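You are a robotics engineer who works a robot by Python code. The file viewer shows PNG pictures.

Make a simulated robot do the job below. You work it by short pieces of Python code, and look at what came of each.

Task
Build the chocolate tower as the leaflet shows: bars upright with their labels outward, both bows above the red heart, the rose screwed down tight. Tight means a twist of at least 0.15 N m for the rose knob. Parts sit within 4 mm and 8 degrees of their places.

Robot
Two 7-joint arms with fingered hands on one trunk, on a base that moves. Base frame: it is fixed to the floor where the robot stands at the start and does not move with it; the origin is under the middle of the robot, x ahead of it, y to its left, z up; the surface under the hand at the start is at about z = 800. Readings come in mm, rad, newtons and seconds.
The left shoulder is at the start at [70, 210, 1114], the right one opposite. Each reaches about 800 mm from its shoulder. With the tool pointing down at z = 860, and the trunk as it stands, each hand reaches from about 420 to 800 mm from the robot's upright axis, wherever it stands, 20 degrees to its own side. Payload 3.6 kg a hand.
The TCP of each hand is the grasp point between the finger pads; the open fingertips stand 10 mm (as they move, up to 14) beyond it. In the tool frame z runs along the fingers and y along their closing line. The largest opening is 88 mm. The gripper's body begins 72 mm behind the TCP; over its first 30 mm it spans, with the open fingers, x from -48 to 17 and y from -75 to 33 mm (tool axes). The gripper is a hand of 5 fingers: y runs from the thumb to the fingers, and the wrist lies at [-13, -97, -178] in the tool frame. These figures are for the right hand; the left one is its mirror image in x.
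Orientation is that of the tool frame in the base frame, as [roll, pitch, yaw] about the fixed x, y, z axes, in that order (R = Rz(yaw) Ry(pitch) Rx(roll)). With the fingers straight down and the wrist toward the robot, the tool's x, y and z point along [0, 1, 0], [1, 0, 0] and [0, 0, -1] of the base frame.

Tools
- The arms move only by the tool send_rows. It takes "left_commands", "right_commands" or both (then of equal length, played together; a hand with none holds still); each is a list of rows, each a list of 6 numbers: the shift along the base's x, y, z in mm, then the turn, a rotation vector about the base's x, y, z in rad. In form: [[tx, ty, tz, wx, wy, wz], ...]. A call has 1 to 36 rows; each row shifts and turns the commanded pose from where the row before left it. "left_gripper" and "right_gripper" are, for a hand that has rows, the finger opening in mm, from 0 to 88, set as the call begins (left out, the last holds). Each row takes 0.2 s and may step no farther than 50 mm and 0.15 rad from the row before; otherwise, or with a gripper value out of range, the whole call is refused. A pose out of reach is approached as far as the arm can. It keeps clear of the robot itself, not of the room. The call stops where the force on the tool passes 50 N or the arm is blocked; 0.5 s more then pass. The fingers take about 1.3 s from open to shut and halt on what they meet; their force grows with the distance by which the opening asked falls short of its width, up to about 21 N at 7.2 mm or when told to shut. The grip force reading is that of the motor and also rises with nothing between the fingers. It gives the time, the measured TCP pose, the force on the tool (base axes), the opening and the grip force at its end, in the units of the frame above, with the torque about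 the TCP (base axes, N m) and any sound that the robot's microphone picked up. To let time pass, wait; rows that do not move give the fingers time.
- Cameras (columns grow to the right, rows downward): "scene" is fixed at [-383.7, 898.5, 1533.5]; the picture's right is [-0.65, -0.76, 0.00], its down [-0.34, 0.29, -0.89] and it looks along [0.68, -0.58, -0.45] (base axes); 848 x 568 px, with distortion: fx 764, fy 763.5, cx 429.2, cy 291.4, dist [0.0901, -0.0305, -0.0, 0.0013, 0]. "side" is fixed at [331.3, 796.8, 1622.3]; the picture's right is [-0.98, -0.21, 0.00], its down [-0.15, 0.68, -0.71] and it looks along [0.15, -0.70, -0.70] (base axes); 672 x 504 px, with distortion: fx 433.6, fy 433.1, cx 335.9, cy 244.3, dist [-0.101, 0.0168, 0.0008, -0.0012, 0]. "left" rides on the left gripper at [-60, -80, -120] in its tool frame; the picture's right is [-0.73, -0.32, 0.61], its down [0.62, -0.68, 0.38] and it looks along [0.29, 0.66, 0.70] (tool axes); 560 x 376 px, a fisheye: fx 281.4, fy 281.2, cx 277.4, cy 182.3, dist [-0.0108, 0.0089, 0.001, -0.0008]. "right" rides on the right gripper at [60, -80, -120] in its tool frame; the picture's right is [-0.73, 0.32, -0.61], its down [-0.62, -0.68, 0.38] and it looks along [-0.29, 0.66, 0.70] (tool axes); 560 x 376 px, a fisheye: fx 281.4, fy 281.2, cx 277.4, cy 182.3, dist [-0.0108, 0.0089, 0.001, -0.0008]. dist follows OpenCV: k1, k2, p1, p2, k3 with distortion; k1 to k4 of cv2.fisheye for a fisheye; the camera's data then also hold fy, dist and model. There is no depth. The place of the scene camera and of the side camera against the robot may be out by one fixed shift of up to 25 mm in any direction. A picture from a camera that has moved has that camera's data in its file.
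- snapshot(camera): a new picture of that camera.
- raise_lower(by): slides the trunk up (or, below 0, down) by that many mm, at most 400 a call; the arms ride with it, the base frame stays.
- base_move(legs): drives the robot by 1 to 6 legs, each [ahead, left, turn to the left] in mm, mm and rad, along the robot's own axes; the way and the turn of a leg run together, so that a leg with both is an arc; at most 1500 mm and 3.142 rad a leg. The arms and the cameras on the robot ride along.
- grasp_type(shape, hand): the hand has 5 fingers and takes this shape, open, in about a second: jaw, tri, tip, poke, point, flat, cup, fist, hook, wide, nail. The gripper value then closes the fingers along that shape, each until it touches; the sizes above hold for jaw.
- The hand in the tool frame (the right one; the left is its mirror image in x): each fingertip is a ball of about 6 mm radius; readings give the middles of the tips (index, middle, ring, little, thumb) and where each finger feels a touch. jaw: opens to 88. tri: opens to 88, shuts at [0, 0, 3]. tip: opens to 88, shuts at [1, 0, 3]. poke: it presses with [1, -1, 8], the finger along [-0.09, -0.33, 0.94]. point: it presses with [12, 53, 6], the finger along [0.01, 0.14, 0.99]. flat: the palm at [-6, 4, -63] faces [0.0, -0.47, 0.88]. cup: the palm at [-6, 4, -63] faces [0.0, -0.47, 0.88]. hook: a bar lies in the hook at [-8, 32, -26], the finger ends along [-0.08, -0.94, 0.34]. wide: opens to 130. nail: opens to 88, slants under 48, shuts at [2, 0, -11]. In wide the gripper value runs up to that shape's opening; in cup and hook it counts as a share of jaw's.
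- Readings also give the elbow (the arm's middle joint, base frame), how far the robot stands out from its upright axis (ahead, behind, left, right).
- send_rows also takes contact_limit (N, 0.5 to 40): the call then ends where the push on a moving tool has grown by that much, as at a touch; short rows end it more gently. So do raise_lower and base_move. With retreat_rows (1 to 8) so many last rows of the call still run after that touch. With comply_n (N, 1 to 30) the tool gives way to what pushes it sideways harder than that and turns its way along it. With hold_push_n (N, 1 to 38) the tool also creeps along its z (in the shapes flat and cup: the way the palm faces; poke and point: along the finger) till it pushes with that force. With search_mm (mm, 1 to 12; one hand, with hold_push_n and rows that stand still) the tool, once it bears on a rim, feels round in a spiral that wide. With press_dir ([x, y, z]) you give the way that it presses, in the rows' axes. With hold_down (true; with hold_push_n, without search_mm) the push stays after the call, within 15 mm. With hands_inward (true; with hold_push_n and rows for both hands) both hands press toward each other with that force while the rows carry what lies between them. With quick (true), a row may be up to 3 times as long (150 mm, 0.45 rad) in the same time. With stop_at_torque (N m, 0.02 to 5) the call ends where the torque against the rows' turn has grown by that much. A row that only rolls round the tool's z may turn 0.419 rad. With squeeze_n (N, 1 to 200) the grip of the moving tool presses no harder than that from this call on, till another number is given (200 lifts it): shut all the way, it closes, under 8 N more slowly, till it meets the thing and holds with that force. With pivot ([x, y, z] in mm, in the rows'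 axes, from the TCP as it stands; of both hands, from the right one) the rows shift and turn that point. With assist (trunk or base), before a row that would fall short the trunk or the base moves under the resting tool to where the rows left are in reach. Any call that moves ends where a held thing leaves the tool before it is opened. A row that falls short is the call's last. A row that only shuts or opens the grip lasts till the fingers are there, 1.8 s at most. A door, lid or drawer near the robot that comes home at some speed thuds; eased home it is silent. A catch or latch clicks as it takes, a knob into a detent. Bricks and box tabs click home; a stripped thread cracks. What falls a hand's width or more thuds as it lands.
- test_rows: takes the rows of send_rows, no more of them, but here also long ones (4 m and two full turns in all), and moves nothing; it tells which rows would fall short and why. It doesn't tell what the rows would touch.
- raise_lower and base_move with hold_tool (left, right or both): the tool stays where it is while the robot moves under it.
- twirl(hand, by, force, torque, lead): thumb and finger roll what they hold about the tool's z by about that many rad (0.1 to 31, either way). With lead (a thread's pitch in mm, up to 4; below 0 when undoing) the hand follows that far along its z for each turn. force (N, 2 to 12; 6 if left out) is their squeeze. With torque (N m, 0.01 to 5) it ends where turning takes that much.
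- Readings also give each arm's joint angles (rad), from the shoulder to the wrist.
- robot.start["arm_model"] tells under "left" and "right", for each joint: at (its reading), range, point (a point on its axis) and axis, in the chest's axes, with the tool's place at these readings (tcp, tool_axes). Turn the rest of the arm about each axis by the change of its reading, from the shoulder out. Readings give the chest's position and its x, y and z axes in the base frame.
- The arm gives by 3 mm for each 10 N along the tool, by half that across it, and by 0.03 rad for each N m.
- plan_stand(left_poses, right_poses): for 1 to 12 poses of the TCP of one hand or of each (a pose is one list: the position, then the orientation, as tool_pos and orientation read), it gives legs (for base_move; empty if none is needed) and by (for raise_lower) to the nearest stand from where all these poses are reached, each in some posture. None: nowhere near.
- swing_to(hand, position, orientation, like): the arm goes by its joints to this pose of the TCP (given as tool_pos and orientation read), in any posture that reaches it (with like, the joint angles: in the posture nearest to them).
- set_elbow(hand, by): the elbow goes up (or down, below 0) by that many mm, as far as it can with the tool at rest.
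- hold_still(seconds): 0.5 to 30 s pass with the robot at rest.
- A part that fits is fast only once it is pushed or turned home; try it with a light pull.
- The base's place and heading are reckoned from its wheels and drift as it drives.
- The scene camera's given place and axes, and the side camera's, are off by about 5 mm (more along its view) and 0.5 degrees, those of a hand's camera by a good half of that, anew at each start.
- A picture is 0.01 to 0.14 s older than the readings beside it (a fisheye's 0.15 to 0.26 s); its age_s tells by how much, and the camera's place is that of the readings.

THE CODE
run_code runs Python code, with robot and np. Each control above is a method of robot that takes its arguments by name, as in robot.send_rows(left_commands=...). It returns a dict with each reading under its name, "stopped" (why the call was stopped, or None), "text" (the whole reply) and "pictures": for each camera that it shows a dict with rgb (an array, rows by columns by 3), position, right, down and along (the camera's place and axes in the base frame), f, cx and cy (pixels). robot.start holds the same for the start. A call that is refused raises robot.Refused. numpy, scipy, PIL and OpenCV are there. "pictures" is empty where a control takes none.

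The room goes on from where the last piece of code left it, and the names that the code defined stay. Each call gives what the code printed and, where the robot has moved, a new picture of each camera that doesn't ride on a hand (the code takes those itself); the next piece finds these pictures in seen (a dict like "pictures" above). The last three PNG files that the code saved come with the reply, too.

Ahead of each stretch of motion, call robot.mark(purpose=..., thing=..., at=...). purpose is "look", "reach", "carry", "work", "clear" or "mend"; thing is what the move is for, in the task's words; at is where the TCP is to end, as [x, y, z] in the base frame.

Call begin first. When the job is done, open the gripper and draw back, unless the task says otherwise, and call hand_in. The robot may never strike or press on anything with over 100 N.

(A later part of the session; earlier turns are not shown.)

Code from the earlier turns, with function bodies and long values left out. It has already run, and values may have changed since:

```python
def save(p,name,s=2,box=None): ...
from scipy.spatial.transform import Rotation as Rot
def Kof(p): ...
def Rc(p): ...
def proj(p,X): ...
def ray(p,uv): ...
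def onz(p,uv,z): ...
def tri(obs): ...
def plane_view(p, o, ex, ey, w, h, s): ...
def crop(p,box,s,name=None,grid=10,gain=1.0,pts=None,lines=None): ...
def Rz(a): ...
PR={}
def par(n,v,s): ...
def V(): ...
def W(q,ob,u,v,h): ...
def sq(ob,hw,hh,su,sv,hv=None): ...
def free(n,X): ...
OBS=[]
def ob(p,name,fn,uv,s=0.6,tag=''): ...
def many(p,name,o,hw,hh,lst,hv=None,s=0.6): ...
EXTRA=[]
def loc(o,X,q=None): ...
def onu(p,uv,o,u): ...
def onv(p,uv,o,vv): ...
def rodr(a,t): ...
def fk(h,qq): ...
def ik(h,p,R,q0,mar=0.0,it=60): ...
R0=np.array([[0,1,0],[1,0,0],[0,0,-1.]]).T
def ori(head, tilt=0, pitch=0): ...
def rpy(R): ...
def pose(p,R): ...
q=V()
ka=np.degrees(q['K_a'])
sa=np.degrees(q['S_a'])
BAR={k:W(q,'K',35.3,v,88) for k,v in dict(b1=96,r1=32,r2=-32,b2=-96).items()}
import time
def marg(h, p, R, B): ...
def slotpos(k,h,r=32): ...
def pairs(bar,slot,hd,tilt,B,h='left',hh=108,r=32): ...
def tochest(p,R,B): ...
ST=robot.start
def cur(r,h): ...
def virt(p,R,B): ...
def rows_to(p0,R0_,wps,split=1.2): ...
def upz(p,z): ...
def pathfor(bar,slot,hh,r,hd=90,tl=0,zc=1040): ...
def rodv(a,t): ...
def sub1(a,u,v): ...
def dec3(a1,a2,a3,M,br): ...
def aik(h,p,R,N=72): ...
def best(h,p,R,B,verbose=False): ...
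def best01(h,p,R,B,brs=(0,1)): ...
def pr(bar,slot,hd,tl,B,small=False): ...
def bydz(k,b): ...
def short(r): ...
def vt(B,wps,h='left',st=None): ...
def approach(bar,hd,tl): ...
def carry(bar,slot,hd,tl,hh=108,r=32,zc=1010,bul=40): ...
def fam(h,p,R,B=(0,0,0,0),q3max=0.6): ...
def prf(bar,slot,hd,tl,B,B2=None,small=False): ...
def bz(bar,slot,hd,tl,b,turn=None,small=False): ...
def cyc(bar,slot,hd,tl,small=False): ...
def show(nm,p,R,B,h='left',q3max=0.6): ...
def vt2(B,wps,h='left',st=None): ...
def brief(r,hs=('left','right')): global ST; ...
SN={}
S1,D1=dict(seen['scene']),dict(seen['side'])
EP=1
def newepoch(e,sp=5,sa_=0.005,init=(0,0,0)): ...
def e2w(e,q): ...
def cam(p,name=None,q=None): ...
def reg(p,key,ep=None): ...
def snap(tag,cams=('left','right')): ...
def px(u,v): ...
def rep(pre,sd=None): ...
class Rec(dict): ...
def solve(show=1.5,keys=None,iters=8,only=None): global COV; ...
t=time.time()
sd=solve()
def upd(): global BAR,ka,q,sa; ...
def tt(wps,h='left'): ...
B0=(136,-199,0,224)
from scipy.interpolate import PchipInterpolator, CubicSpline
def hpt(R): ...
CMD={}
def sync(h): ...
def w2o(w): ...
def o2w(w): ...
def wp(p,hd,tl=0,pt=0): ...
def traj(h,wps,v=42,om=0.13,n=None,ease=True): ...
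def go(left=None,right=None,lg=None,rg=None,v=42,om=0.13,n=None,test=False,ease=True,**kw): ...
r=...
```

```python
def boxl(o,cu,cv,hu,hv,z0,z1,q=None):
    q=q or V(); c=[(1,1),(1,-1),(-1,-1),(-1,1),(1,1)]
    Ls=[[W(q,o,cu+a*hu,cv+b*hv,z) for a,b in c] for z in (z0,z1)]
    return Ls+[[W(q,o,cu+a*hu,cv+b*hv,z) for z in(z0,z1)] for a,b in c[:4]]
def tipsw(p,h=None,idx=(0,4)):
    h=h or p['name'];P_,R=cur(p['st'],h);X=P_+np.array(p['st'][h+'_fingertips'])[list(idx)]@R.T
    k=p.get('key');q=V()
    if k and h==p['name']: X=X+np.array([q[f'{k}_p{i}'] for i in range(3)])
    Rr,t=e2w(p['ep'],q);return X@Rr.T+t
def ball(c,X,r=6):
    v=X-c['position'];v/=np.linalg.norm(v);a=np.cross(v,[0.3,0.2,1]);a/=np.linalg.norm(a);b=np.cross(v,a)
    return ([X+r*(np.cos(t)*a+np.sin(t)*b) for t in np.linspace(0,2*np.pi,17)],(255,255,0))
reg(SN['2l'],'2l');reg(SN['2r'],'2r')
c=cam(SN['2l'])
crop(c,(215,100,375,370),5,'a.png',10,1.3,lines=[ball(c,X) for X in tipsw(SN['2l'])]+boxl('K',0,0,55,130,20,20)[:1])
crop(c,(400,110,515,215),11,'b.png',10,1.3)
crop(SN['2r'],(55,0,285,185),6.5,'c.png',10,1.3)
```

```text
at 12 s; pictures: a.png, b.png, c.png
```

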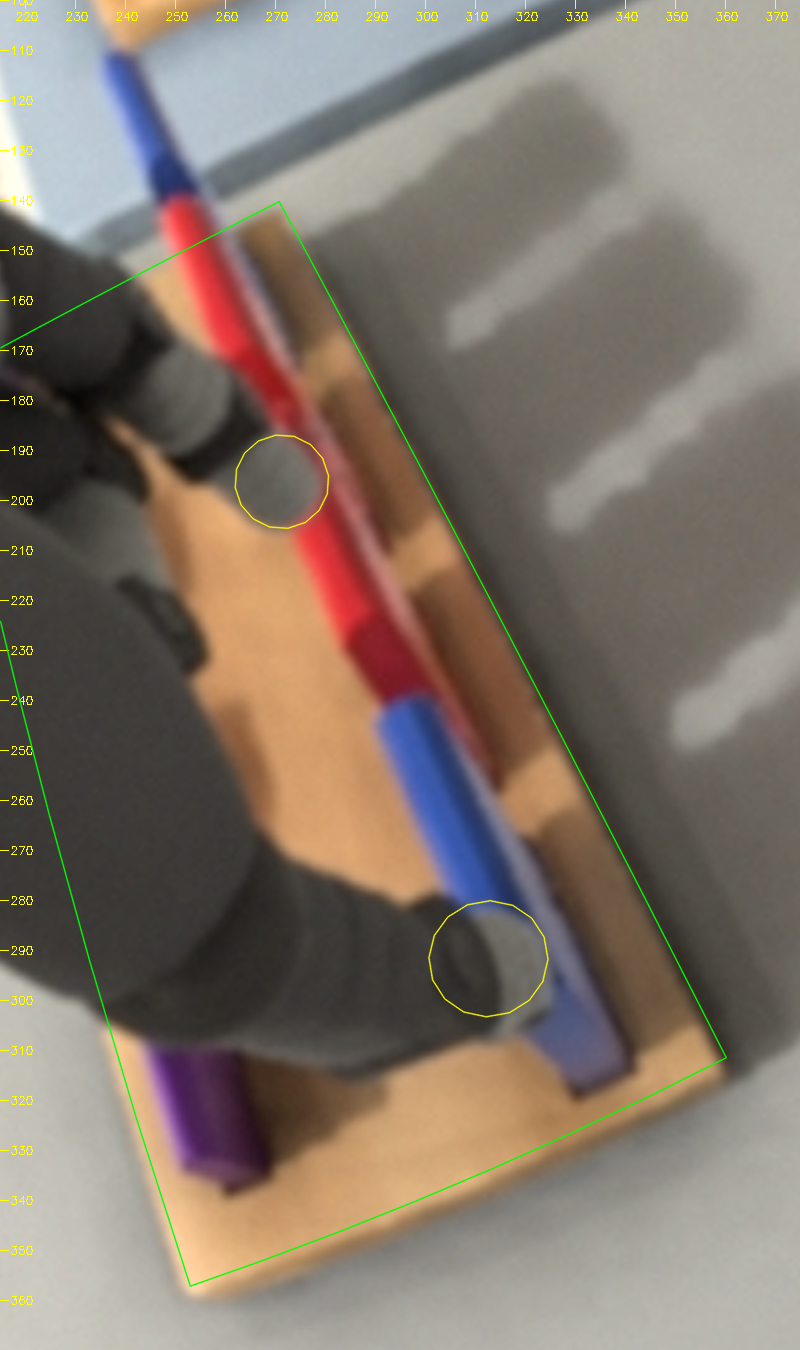

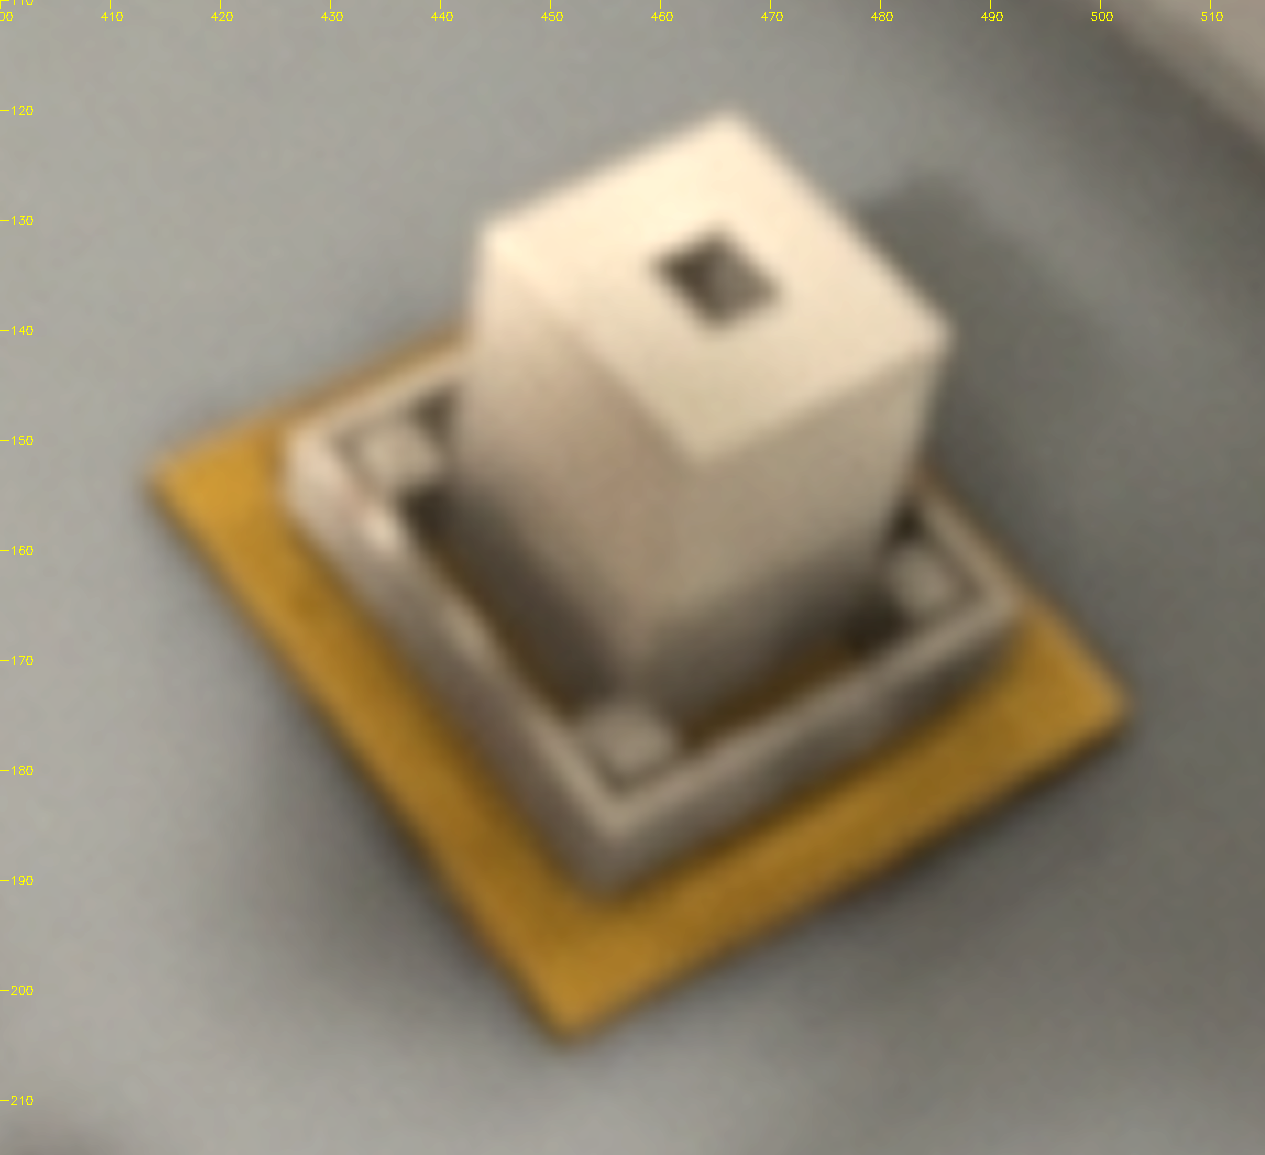

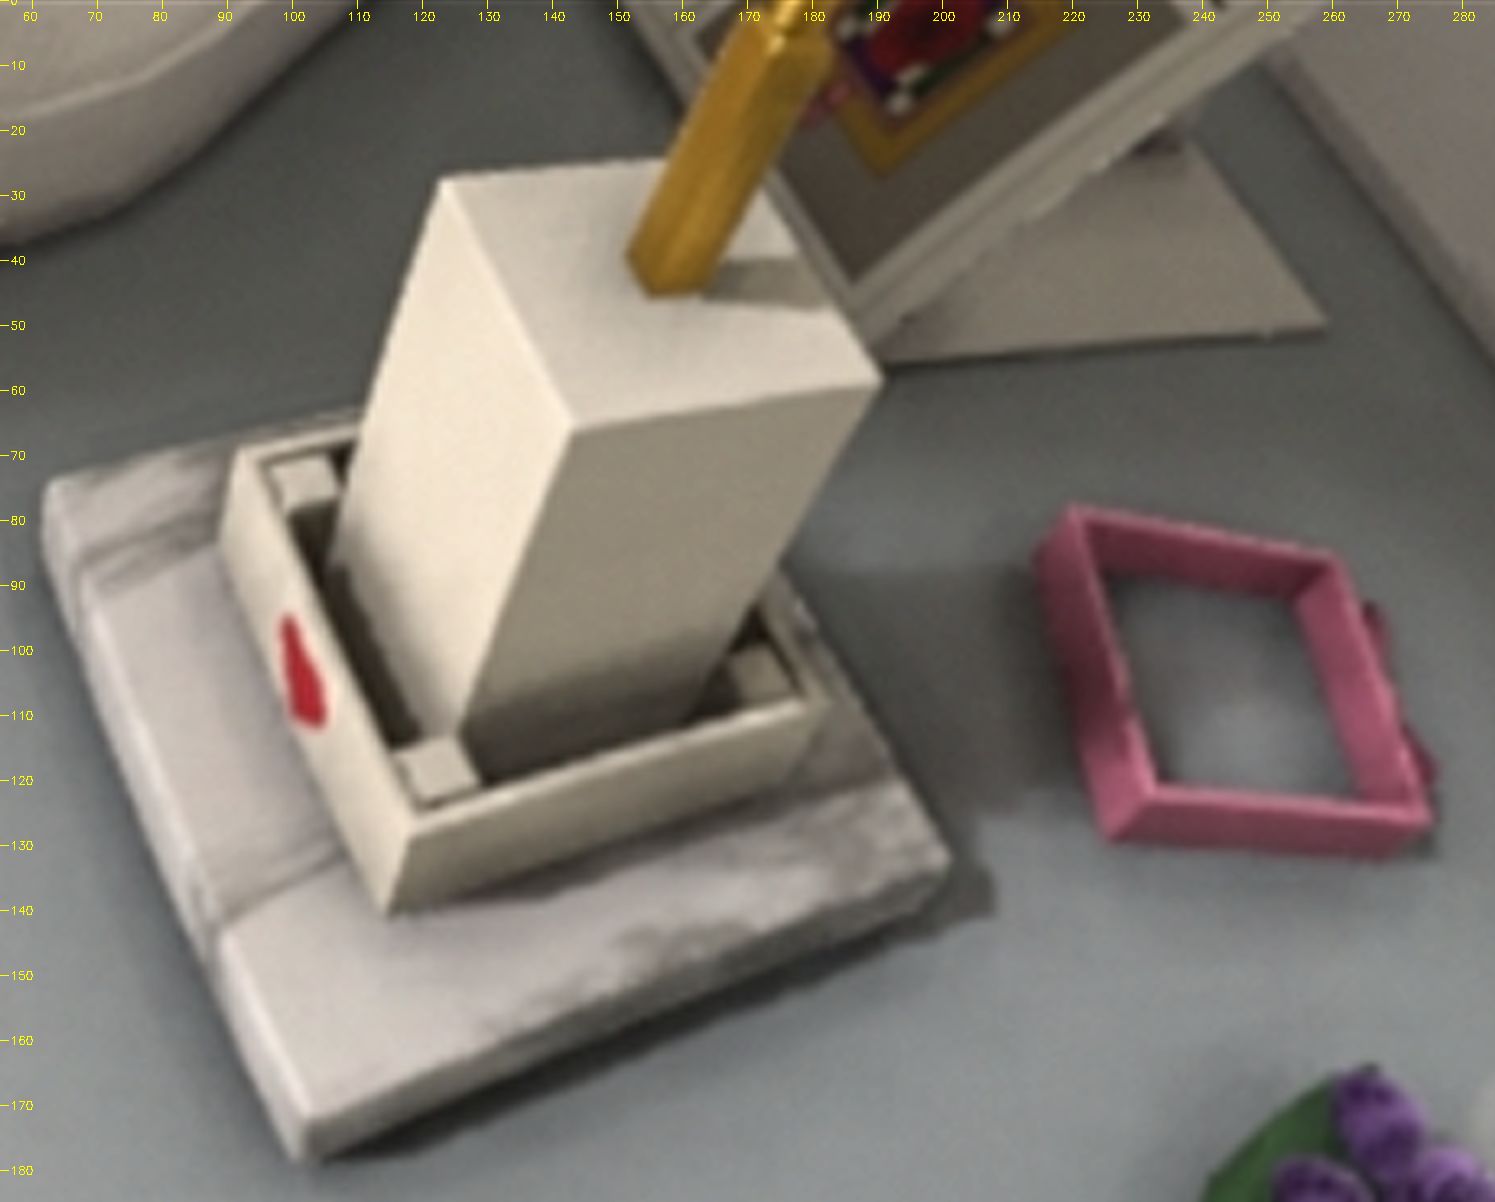

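```python
p=SN['2l']
many(p,'left','K','hu','h',[(1,1,271,141.6),(1,-1,360.6,314),(-1,-1,253,358)],'hv',1)
many(p,'left','T','pl','t',[(-1,1,412.7,153.2),(-1,-1,451.4,205.3),(1,-1,503.2,174.4)])
many(p,'left','T','c','ch',[(-1,1,443.8,130.5),(1,1,466.6,119.8),(1,-1,486.8,140),(-1,-1,463.8,152.3),(0,0,465.1,135.5)])
many(p,'left','T','w','wh',[(-1,1,426.4,149.3),(-1,-1,455.6,186.8),(1,-1,492.7,165)],s=.8)
def toolpt(p,h,xl):
    P_,R=cur(p['st'],h);k=p.get('key')
    def f(q):
        x=np.asarray(xl(q) if callable(xl) else xl,float); X=P_+R@x
        if h==p['name'] and k:
            X=p['position']+np.array([q[f'{k}_p{i}'] for i in range(3)])+Rc(p).T@Rot.from_rotvec([q[f'{k}_r{i}'] for i in range(3)]).as_matrix().T@Rc(p)@(X-p['position'])
        Rr,t=e2w(p['ep'],q);return Rr@X+t
    return f
ob(p,'left',toolpt(p,'left',p['st']['left_fingertips'][0]),(270.4,196.8),1.2,'index tip')
p=SN['2r'];par('S_r',4.5,2)
many(p,'right','S','pl','ph',[(-1,1,63.5,74.6),(-1,-1,103,172),(1,-1,201.5,131.5)])
many(p,'right','S','pl',None,[(-1,-1,101.2,178.9)])
many(p,'right','S','w','wh',[(-1,1,91.6,69.2),(-1,-1,118.4,127.4),(1,-1,181.9,108.5)])
many(p,'right','S','w','ph',[(-1,-1,114.7,140.8)])
many(p,'right','S','c','ch',[(-1,1,123,27.7),(-1,-1,143,66.5),(1,-1,191,58.5)],s=.4)
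many(p,'right','S','r','ch',[(-1,1,151.2,39.7),(-1,-1,155,45.7),(1,-1,162.7,45.1)])
many(p,'right','A','w','h',[(-1,1,219.6,77.7),(1,1,260.4,85.1),(1,-1,275.5,125.8),(-1,-1,230.8,122.6)])
many(p,'right','A','w',None,[(-1,-1,225.8,129.5),(1,-1,269.2,132)])
sd=solve();upd()
rep(('S_','K_','T_','A_','zt','e0','shift','left_','right_','2'),sd)
c=cam(SN['2r'])
for nm,uv in [('post',[(458,735),(392,748),(425,803),(482,790)]),('wall in',[(422,812),(255,458)]),('post2',[(272,463),(325,452),(340,500),(292,512)])]:
    print(nm,loc('S',onz(c,np.array(uv)/6.5+[55,0],q['zt']+q['S_wh'])).round(1).tolist())
print('core base',onu(c,np.array([335,575])/6.5+[55,0],'S',-q['S_c']),onu(c,np.array([412,728])/6.5+[55,0],'S',-q['S_c']))
def barl(o,cu,cv,hu,hv,z0,z1,ch=6,top=3,sg=-1,rot_=0):
    # bar outline; label side toward sg*u
    prof=[(-sg*hu,z0),(-sg*hu,z1),(-sg*(hu-top),z1),(sg*hu,z1-ch),(sg*hu,z0),(-sg*hu,z0)]
    def f(u,v,z):
        x=Rz(np.radians(rot_))@np.array([cu+u,cv+v,z]);return W(q,o,*x)
    return [[f(u,s*hv,z) for u,z in prof] for s in(1,-1)]+[[f(u,s*hv,z) for s in(1,-1)] for u,z in prof[:5]]
Ls=sum([barl('K',35.3,v,4.5,25,20,98) for v in(96,32,-32,-96)],[])+sum([barl('K',-35,v,3.5,16,20,49,5,2.5) for v in(96,32,-32,-96)],[])
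c=cam(SN['2l'])
crop(c,(230,205,365,345),9,'a.png',10,1.3,lines=Ls+[ball(c,X) for X in tipsw(SN['2l'])])
crop(cam(S1),(205,340,400,500),7,'b.png',10,1.1,lines=Ls)
crop(c,(230,205,365,345),9,'c.png',10,1.3)
```

```text
resid 0r right S pl ph -1 1 [2.8 0.7]
{'left_p0': (-1.3, 0.9), 'left_r0': (-0.0021, 0.0029), 'left_p1': (-0.8, 0.9), 'left_r1': (-0.0013, 0.0027), 'left_p2': (-0.2, 1.8), 'left_r2': (0.0004, 0.0025), 'right_p0': (-0.7, 1.7), 'right_r0': (-0.0016, 0.0025), 'right_p1': (2.4, 1.7), 'right_r1': (-0.0016, 0.0023), 'right_p2': (0.2, 1.8), 'right_r2': (-0.0055, 0.0021), 'shift0': (-2.3, 4.6), 'shift1': (-12.9, 4.3), 'shift2': (4.4, 4.6), 'zt': (801.0, 2.0), 'T_x': (703.1, 1.3), 'T_y': (392.7, 1.5), 'T_a': (0.035, 0.005), 'T_pl': (43.5, 0.3), 'T_t': (2.8, 0.7), 'T_w': (31.2, 0.3), 'T_wh': (15.3, 0.9), 'T_c': (18.3, 0.2), 'T_ch': (52.6, 0.8), 'K_x': (451.7, 1.0), 'K_y': (399.5, 1.5), 'K_a': (0.1174, 0.0033), 'K_hu': (55.1, 0.4), 'K_hv': (129.8, 0.6), 'K_h': (19.9, 0.9), 'S_x': (519.3, 1.4), 'S_y': (-388.2, 1.5), 'S_a': (0.115, 0.0031), 'S_pl': (69.6, 0.3), 'S_ph': (18.6, 0.7), 'S_w': (42.1, 0.2), 'S_wh': (45.4, 0.8), 'S_c': (27.1, 0.2), 'S_ch': (116.6, 0.7), 'S_sh': (163.3, 1.5), 'S_tip': (179.7, 1.3), 'e0x': (0.5, 1.1), 'e0y': (-3.2, 1.4), 'e0a': (0.0007, 0.0019), 'A_x': (702.4, 1.6), 'A_y': (-412.4, 1.5), 'A_a': (-0.2423, 0.0063), 'A_w': (42.2, 0.3), 'A_h': (17.4, 0.8), '2l_p0': (0.0, 0.7), '2l_r0': (-0.0001, 0.0012), '2l_p1': (0.2, 0.7), '2l_r1': (0.0002, 0.0012), '2l_p2': (0.2, 0.6), '2l_r2': (0.0002, 0.0011), '2r_p0': (-0.0, 0.7), '2r_r0': (0.0, 0.0011), '2r_p1': (-0.3, 0.7), '2r_r1': (-0.0004, 0.0011), '2r_p2': (0.5, 0.6), '2r_r2': (-0.0002, 0.0011), 'S_r': (4.4708, 0.3)}
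post [[-27.1, -27.6, 45.4], [-38.9, -26.3, 45.4], [-37.8, -37.8, 45.4], [-27.7, -38.8, 45.4]]
wall in [[-39.0, -39.2, 45.4], [-40.4, 39.9, 45.4]]
post2 [[-37.7, 37.9, 45.4], [-27.4, 37.7, 45.4], [-28.5, 26.0, 45.4], [-37.8, 25.9, 45.4]]
core base [-27.0775385   23.31832689  27.56121503] [-27.0775385  -14.56214736  30.0203466 ]
at 12 s; pictures: a.png, b.png, c.png
```

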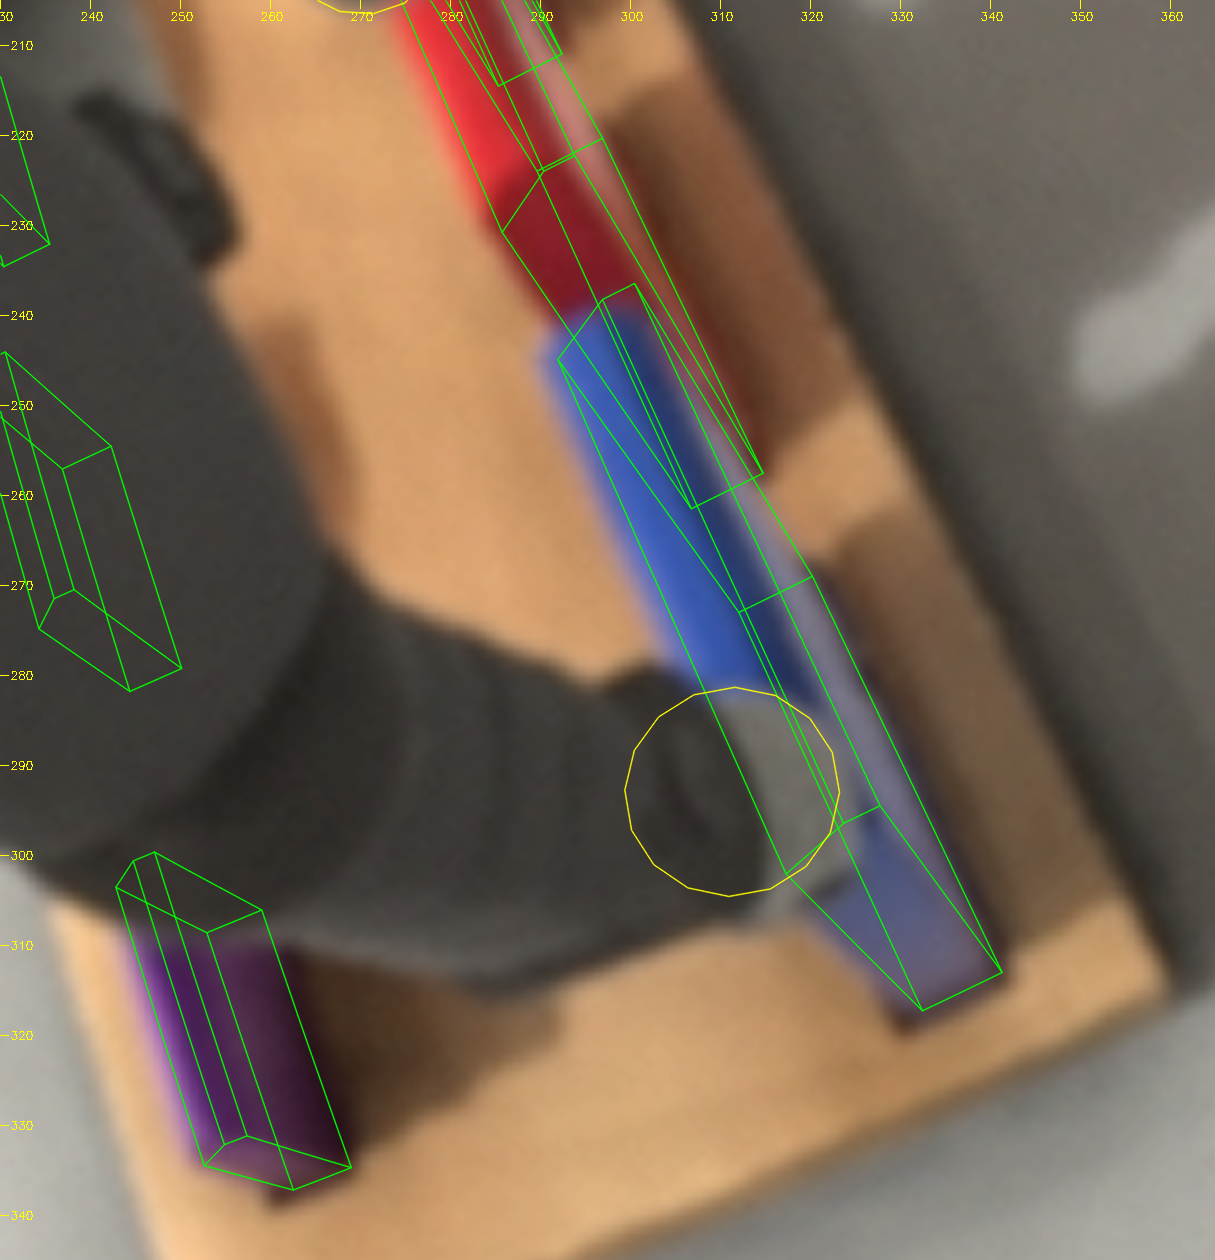

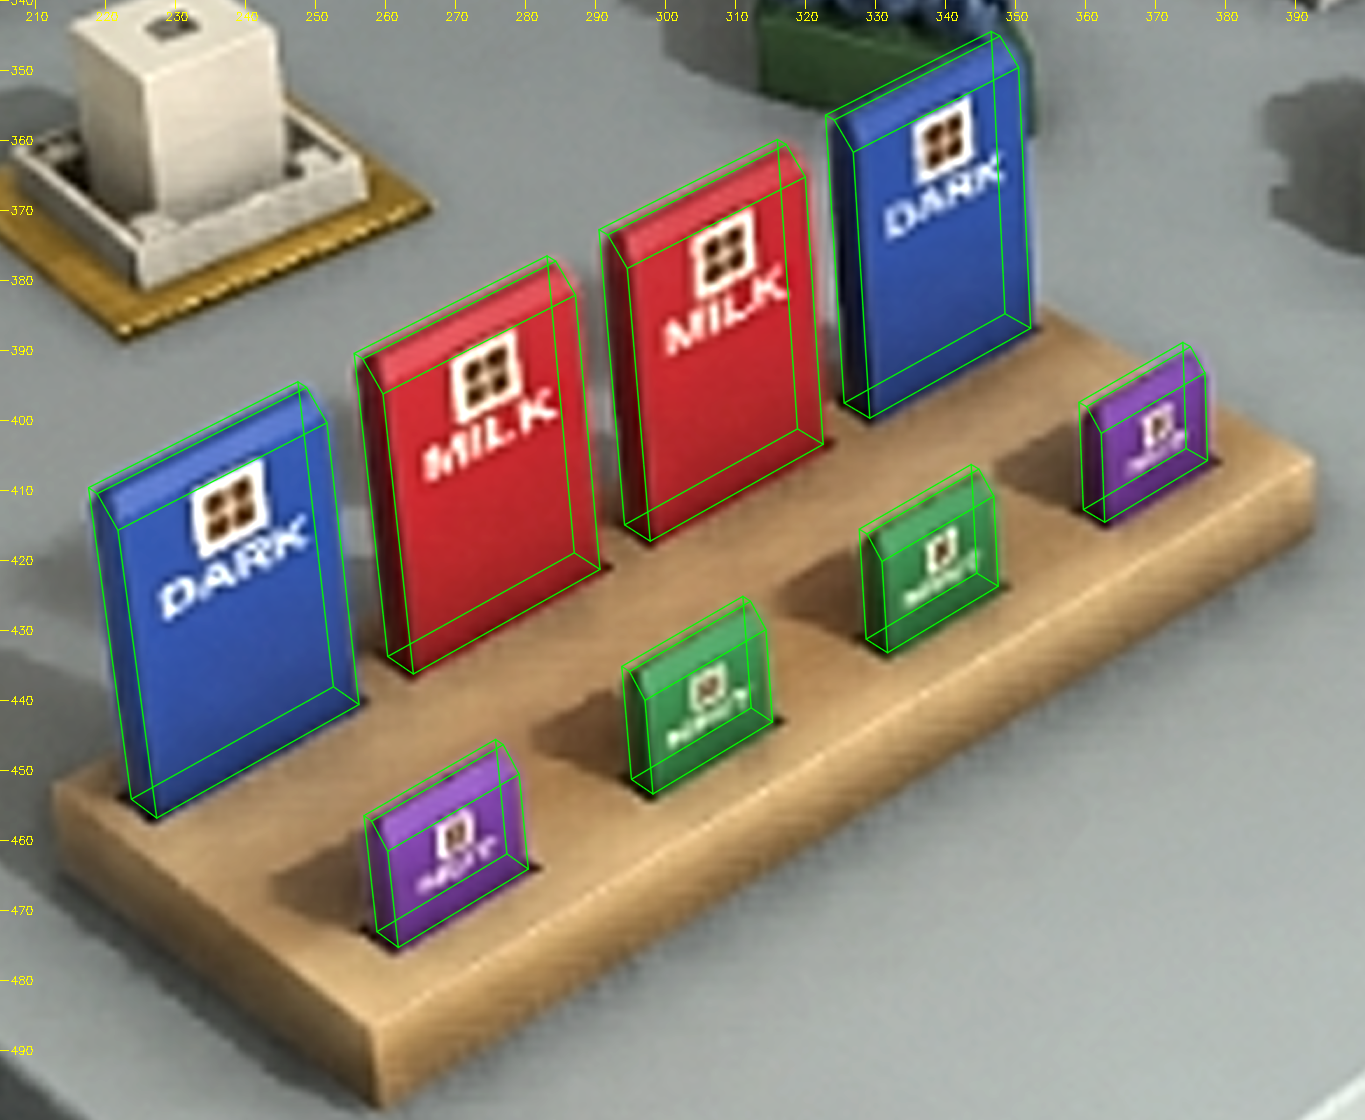

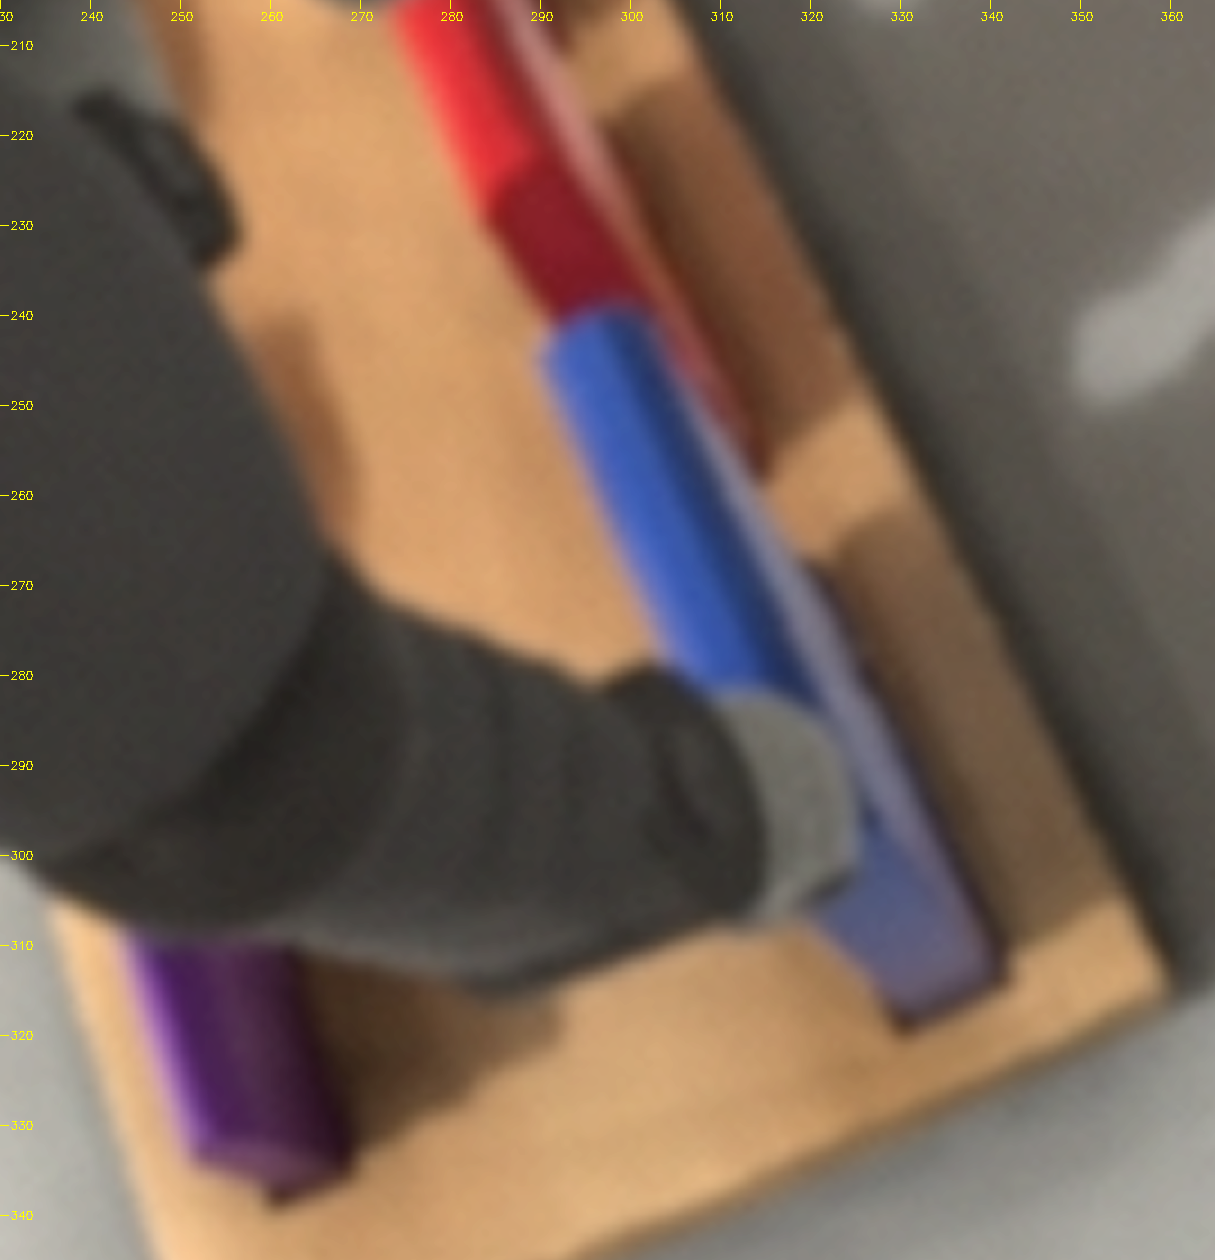

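```python
def anchor(p):
    h=p['name'];q=V();P_,R=cur(p['st'],h);k=p['key']
    dR=Rc(p).T@Rot.from_rotvec([q[f'{k}_r{i}'] for i in range(3)]).as_matrix().T@Rc(p)
    X=p['position']+np.array([q[f'{k}_p{i}'] for i in range(3)])+dR@(P_-p['position'])
    a=hpt(dR@R);a[0]+=360*np.round((CMD[h][3]-a[0])/360)
    print('anchor shift',(np.r_[X,a]-CMD[h]).round(2));CMD[h]=np.r_[X,a]
def attip(X,hd,tl,tip=(0,-0.3,3.9),pt=0): return wp(np.asarray(X)-ori(hd,tl,pt)@np.array(tip),hd,tl,pt)
def hold(h,w,n=1,**kw):
    r=robot.send_rows(**{h+'_commands':[[0]*6]*n,h+'_gripper':w},**kw);brief(r,(h,));print('  tips',np.array(r[h+'_fingertips'])[[0,4]].tolist());return r
anchor(SN['2l'])
G=attip(W(q,'K',34.9,-96.7,86.5),ka+90,-20)
r=go(left=[G+[0,0,22,0,0,0],G],lg=52.8,v=12,contact_limit=4)
snap('3',('left',));reg(SN['3l'],'3l')
c=cam(SN['3l'])
crop(c,(220,150,380,350),6,'a.png',10,1.4,lines=[ball(c,X) for X in tipsw(SN['3l'])]+barl('K',34.9,-96,5,25,20,97))
crop(c,(220,150,380,350),6,'b.png',10,1.4)
```

```text
anchor shift [-0.82 -0.98  0.81 -0.08 -0.06 -0.1 ]
stopped: None | t 14.8 base [139.1, -199.4, 0.001] chest [139.2, -198.9, 1336.7]
  left [496.8, 307.8, 890.1] [3.14, 0.35, -3.023] F [0.8, 1.0, -0.7] M [-0.02, 0.01, 0.02] w 53.7 gf 0.1 q [1.14, 1.342, -2.103, 1.831, 0.375, -1.169, 2.991]
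   > left_touch: [[-2.6, 40.5, -4.5], -, -, -, -]
   > left joints allow a turn about the tool's z of: [1.92, -0.698]
  err left [ 0.4  0.2 -1.1] [ 0.09 -0.04  0.1 ] tips [[0.4, 31.6, 4.1], [-0.1, -32.9, 2.3]]
at 15 s; pictures: scene, side, a.png, b.png
```

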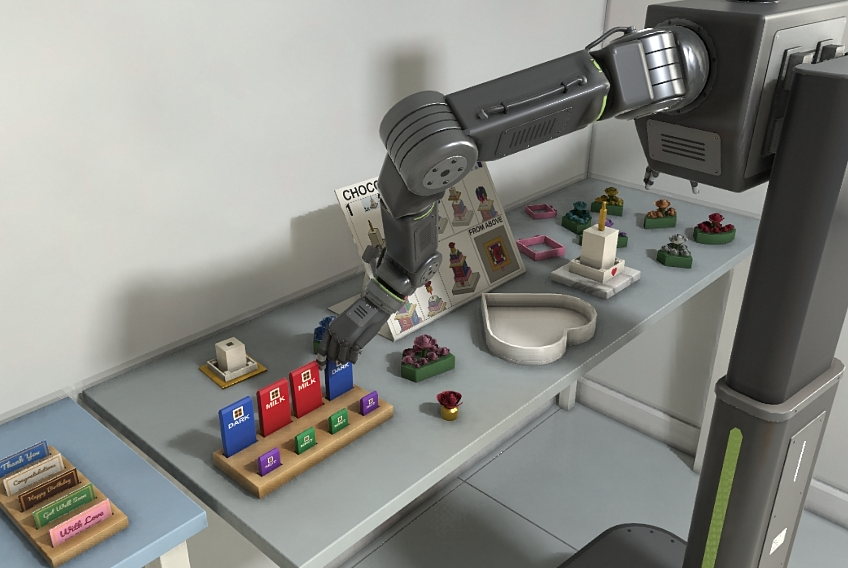

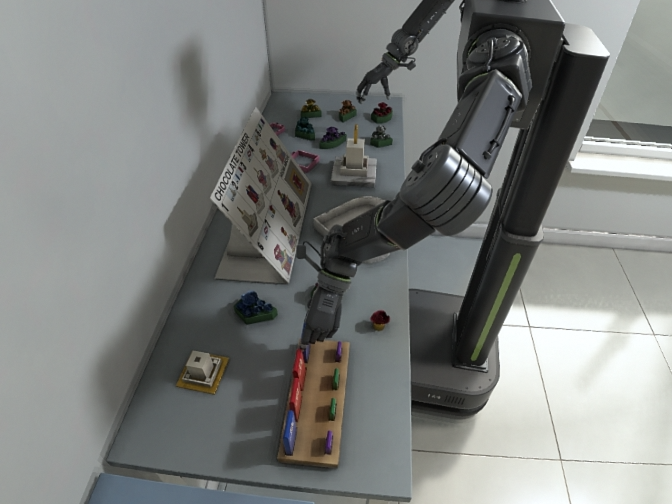

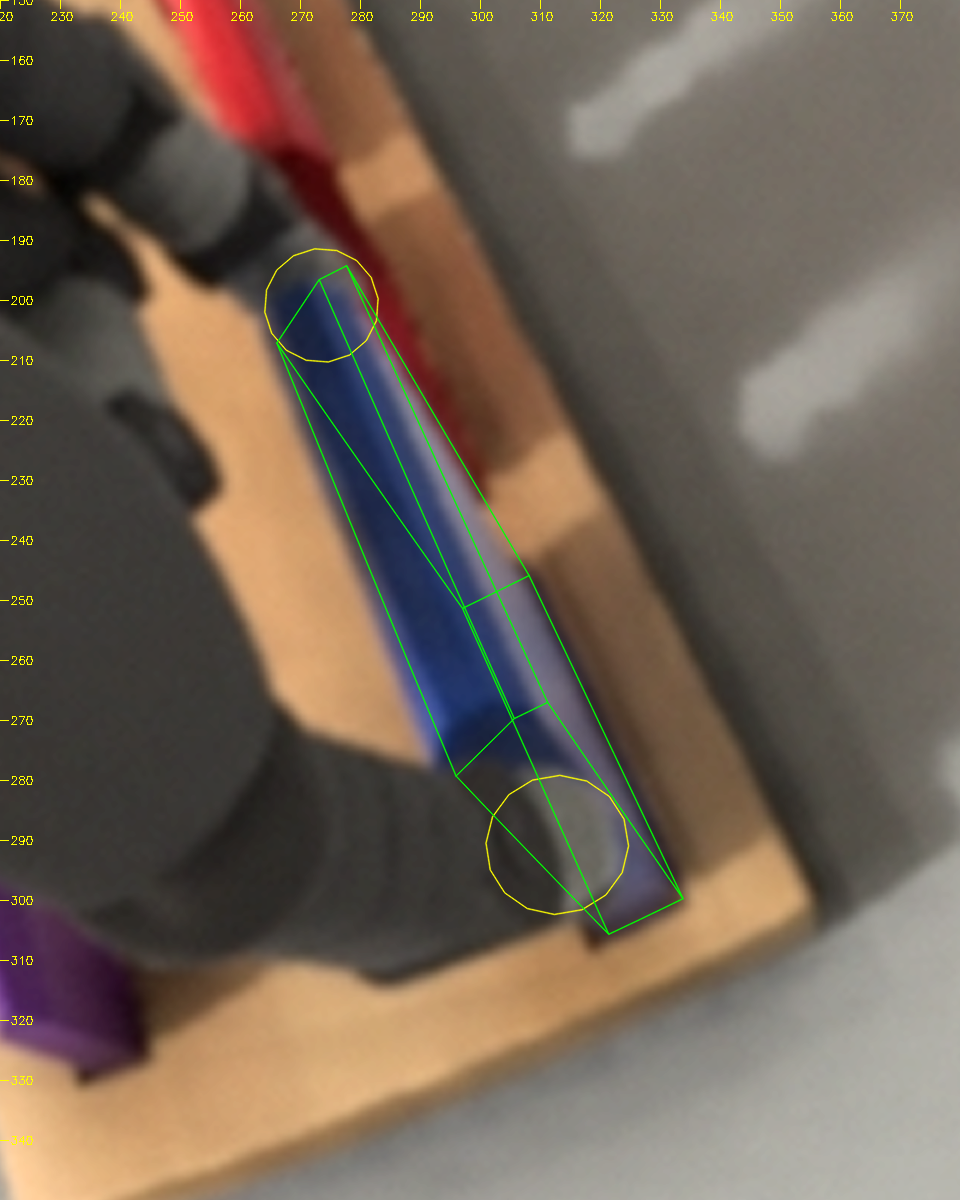

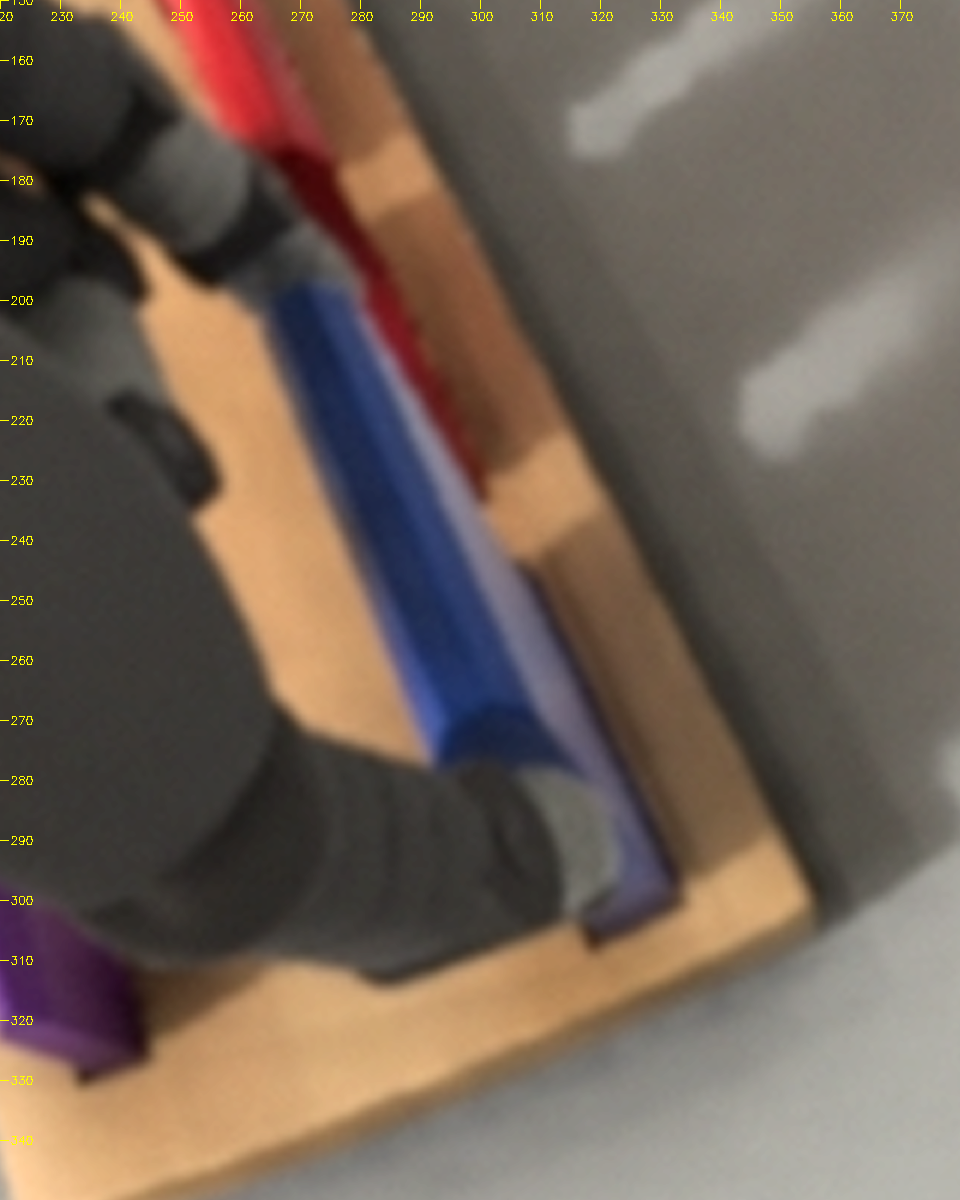

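```python
G2=G.copy();G2[:3]+=Rz(q['K_a'])@np.array([-0.9,0.3,0])
r=go(left=[G2],n=5,lg=0,squeeze_n=14)
print(r['text'])
snap('4',('left',));reg(SN['4l'],'4l')
c=cam(SN['4l'])
crop(c,(220,150,380,350),6,'a.png',10,1.4,lines=[ball(c,X) for X in tipsw(SN['4l'])]+barl('K',34.2,-96,5,25,20,97))
```

```text
stopped: None | t 16.5 base [139.1, -199.3, 0.001] chest [139.2, -198.8, 1336.7]
  left [495.9, 308.5, 891.6] [3.14, 0.35, -3.025] F [0.1, -0.2, -0.1] M [-0.05, -0.03, -0.04] w 43.4 gf 13.6 q [1.14, 1.346, -2.103, 1.836, 0.375, -1.169, 2.991]
   > left_touch: [[-0.2, 26.1, 2.9], -, -, -, [-0.2, -23.9, 2.8]]
   > left joints allow a turn about the tool's z of: [1.92, -0.698]
  err left [0.5 0.7 0.4] [ 0.09 -0.04 -0.01] tips [[-0.7, 27.8, 3.6], [0.6, -28.4, 3.0]]
clock: 16.5
left_tool_pos: [495.9, 308.5, 891.6]
left_orientation: [3.14, 0.35, -3.025]
left_wrist_force: [0.1, -0.2, -0.1]
left_moment: [-0.05, -0.03, -0.04]
left_gripper_width: 43.4
left_gripper_force: 13.6
left_shape: tip
left_fingertips: [[-0.7, 27.8, 3.6], [7.2, -2.9, -47.8], [20.7, -5.7, -53.3], [29.8, -6.8, -57.6], [0.6, -28.4, 3.0]]
left_touch: [[-0.2, 26.1, 2.9], -, -, -, [-0.2, -23.9, 2.8]]
left_joint angles: [1.14, 1.346, -2.103, 1.836, 0.375, -1.169, 2.991]
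left_elbow: [281.5, 302.7, 1284.0]
right_tool_pos: [492.1, -586.3, 976.4]
right_orientation: [-3.141, 0.004, 2.092]
right_wrist_force: [-0.8, -0.6, -1.1]
right_moment: [0.0, -0.02, 0.01]
right_gripper_width: 87.9
right_gripper_force: 0.1
right_shape: jaw
right_fingertips: [[4.8, 49.4, 1.6], [-9.2, 50.2, 3.5], [-22.8, 49.5, -0.8], [-35.9, 48.5, -16.2], [-0.6, -50.3, 1.5]]
right_joint angles: [-0.187, 1.794, -0.682, 2.046, -1.923, 0.056, -3.019]
right_elbow: [241.0, -712.1, 1379.7]
left joints allow a turn about the tool's z of: [1.92, -0.698]
trunk travel left (down, up): [-874.0, 66.0]
robot x, y, heading: [139.1, -199.3, 0.001]
stands out: [422.0, 267.0, 571.0, 579.0]
chest position: [139.2, -198.8, 1336.7]
chest axes: [[1.0, 0.0039, -0.0015], [-0.0039, 1.0, 0.0], [0.0015, 0.0, 1.0]]
at 17 s; pictures: scene, side, a.png
```

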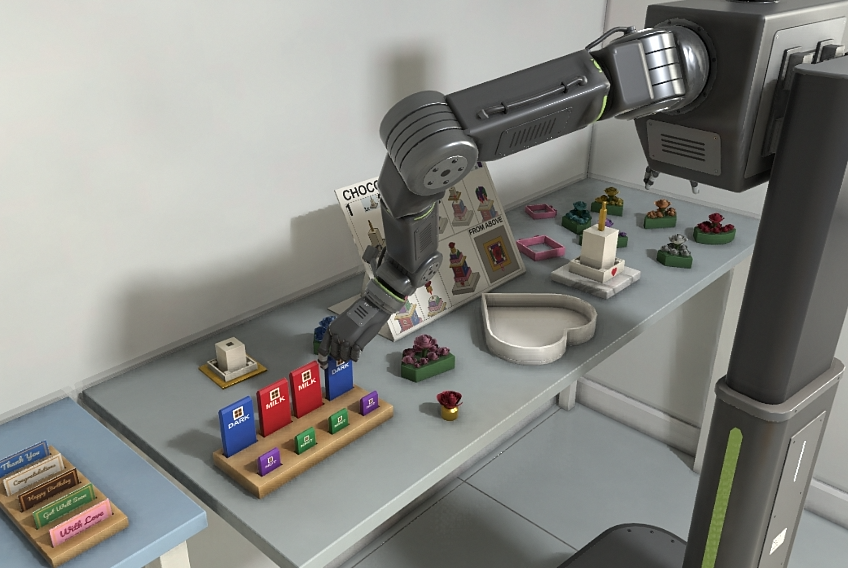

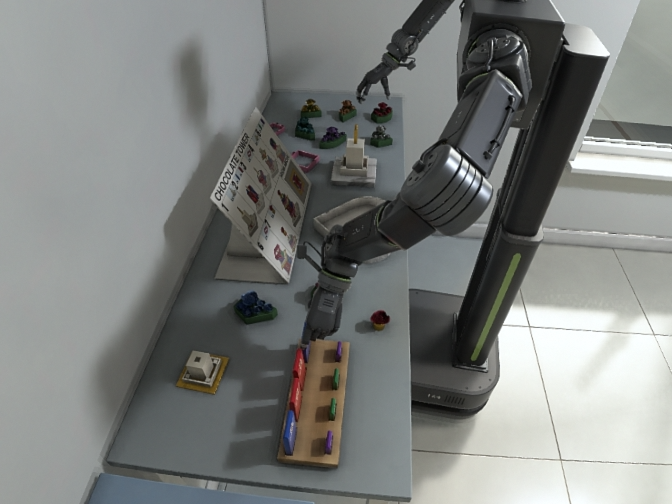

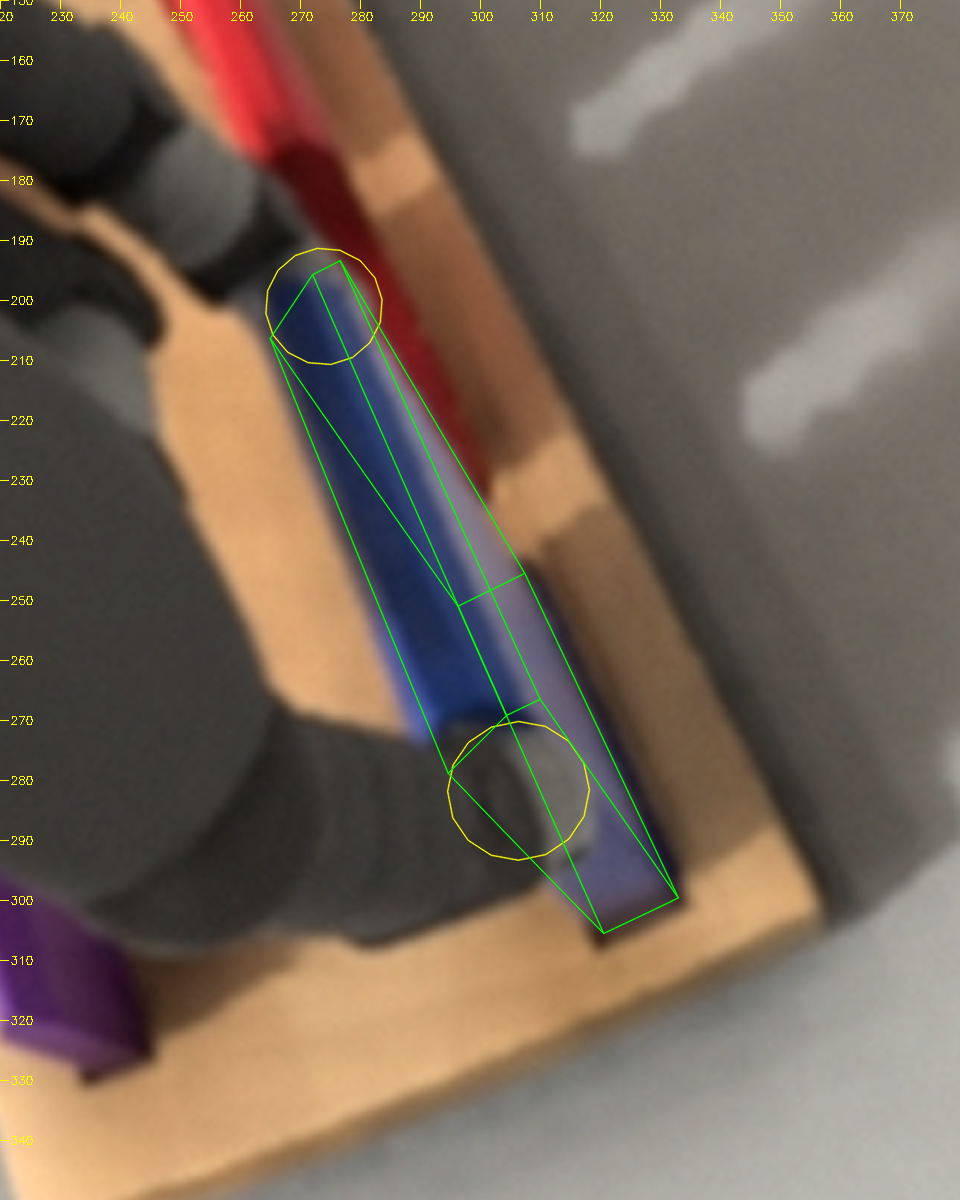

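```python
def here(h): return o2w(CMD[h])
def SW(slot,r,t,h):
    a={'back':0,'left':90,'front':180,'right':-90}[slot]; return W(V(),'S',*(Rz(np.radians(a))@np.array([r,t,h])))
tipc=(0,1.0,3.0)
H=attip(SW('left',36,0,142),sa,-20,tipc)
robot.mark(purpose='carry',thing='blue bar to the left slot of the stand',at=SW('left',33,0,106).tolist())
g=here('left')
r=go(left=[g+[0,0,28,0,0,0],g+[6,-8,85,-3,0,0],wp((555,190,1005),58,-20),wp((560,-20,1005),20,-20),wp((535,-230,985),8,-20),H],v=40)
snap('5');reg(SN['5l'],'5l');reg(SN['5r'],'5r')
save(SN['5l'],'a.png',2.5);crop(SN['5r'],(55,0,285,185),6,'b.png',10,1.3)
```

```text
stopped: None | t 22.7 base [139.1, -199.4, 0.001] chest [139.3, -202.3, 1337.7]
  left [514.4, -349.8, 946.5] [-3.138, 0.351, 1.691] F [0.0, 0.1, -0.6] M [-0.02, 0.0, -0.01] w 43.3 gf 13.8 q [1.134, -0.009, -1.96, 1.759, 0.318, -1.403, 2.321]
   > left_touch: [[-0.4, 25.5, 3.0], -, -, -, [0.1, -24.0, 2.6]]
   > left joints allow a turn about the tool's z of: [6.283, -0.873]
  err left [0.3 1.7 0.7] [-0.13  0.18  0.23] tips [[-0.7, 27.8, 3.6], [0.6, -28.4, 3.0]]
at 23 s; pictures: scene, side, a.png, b.png
```

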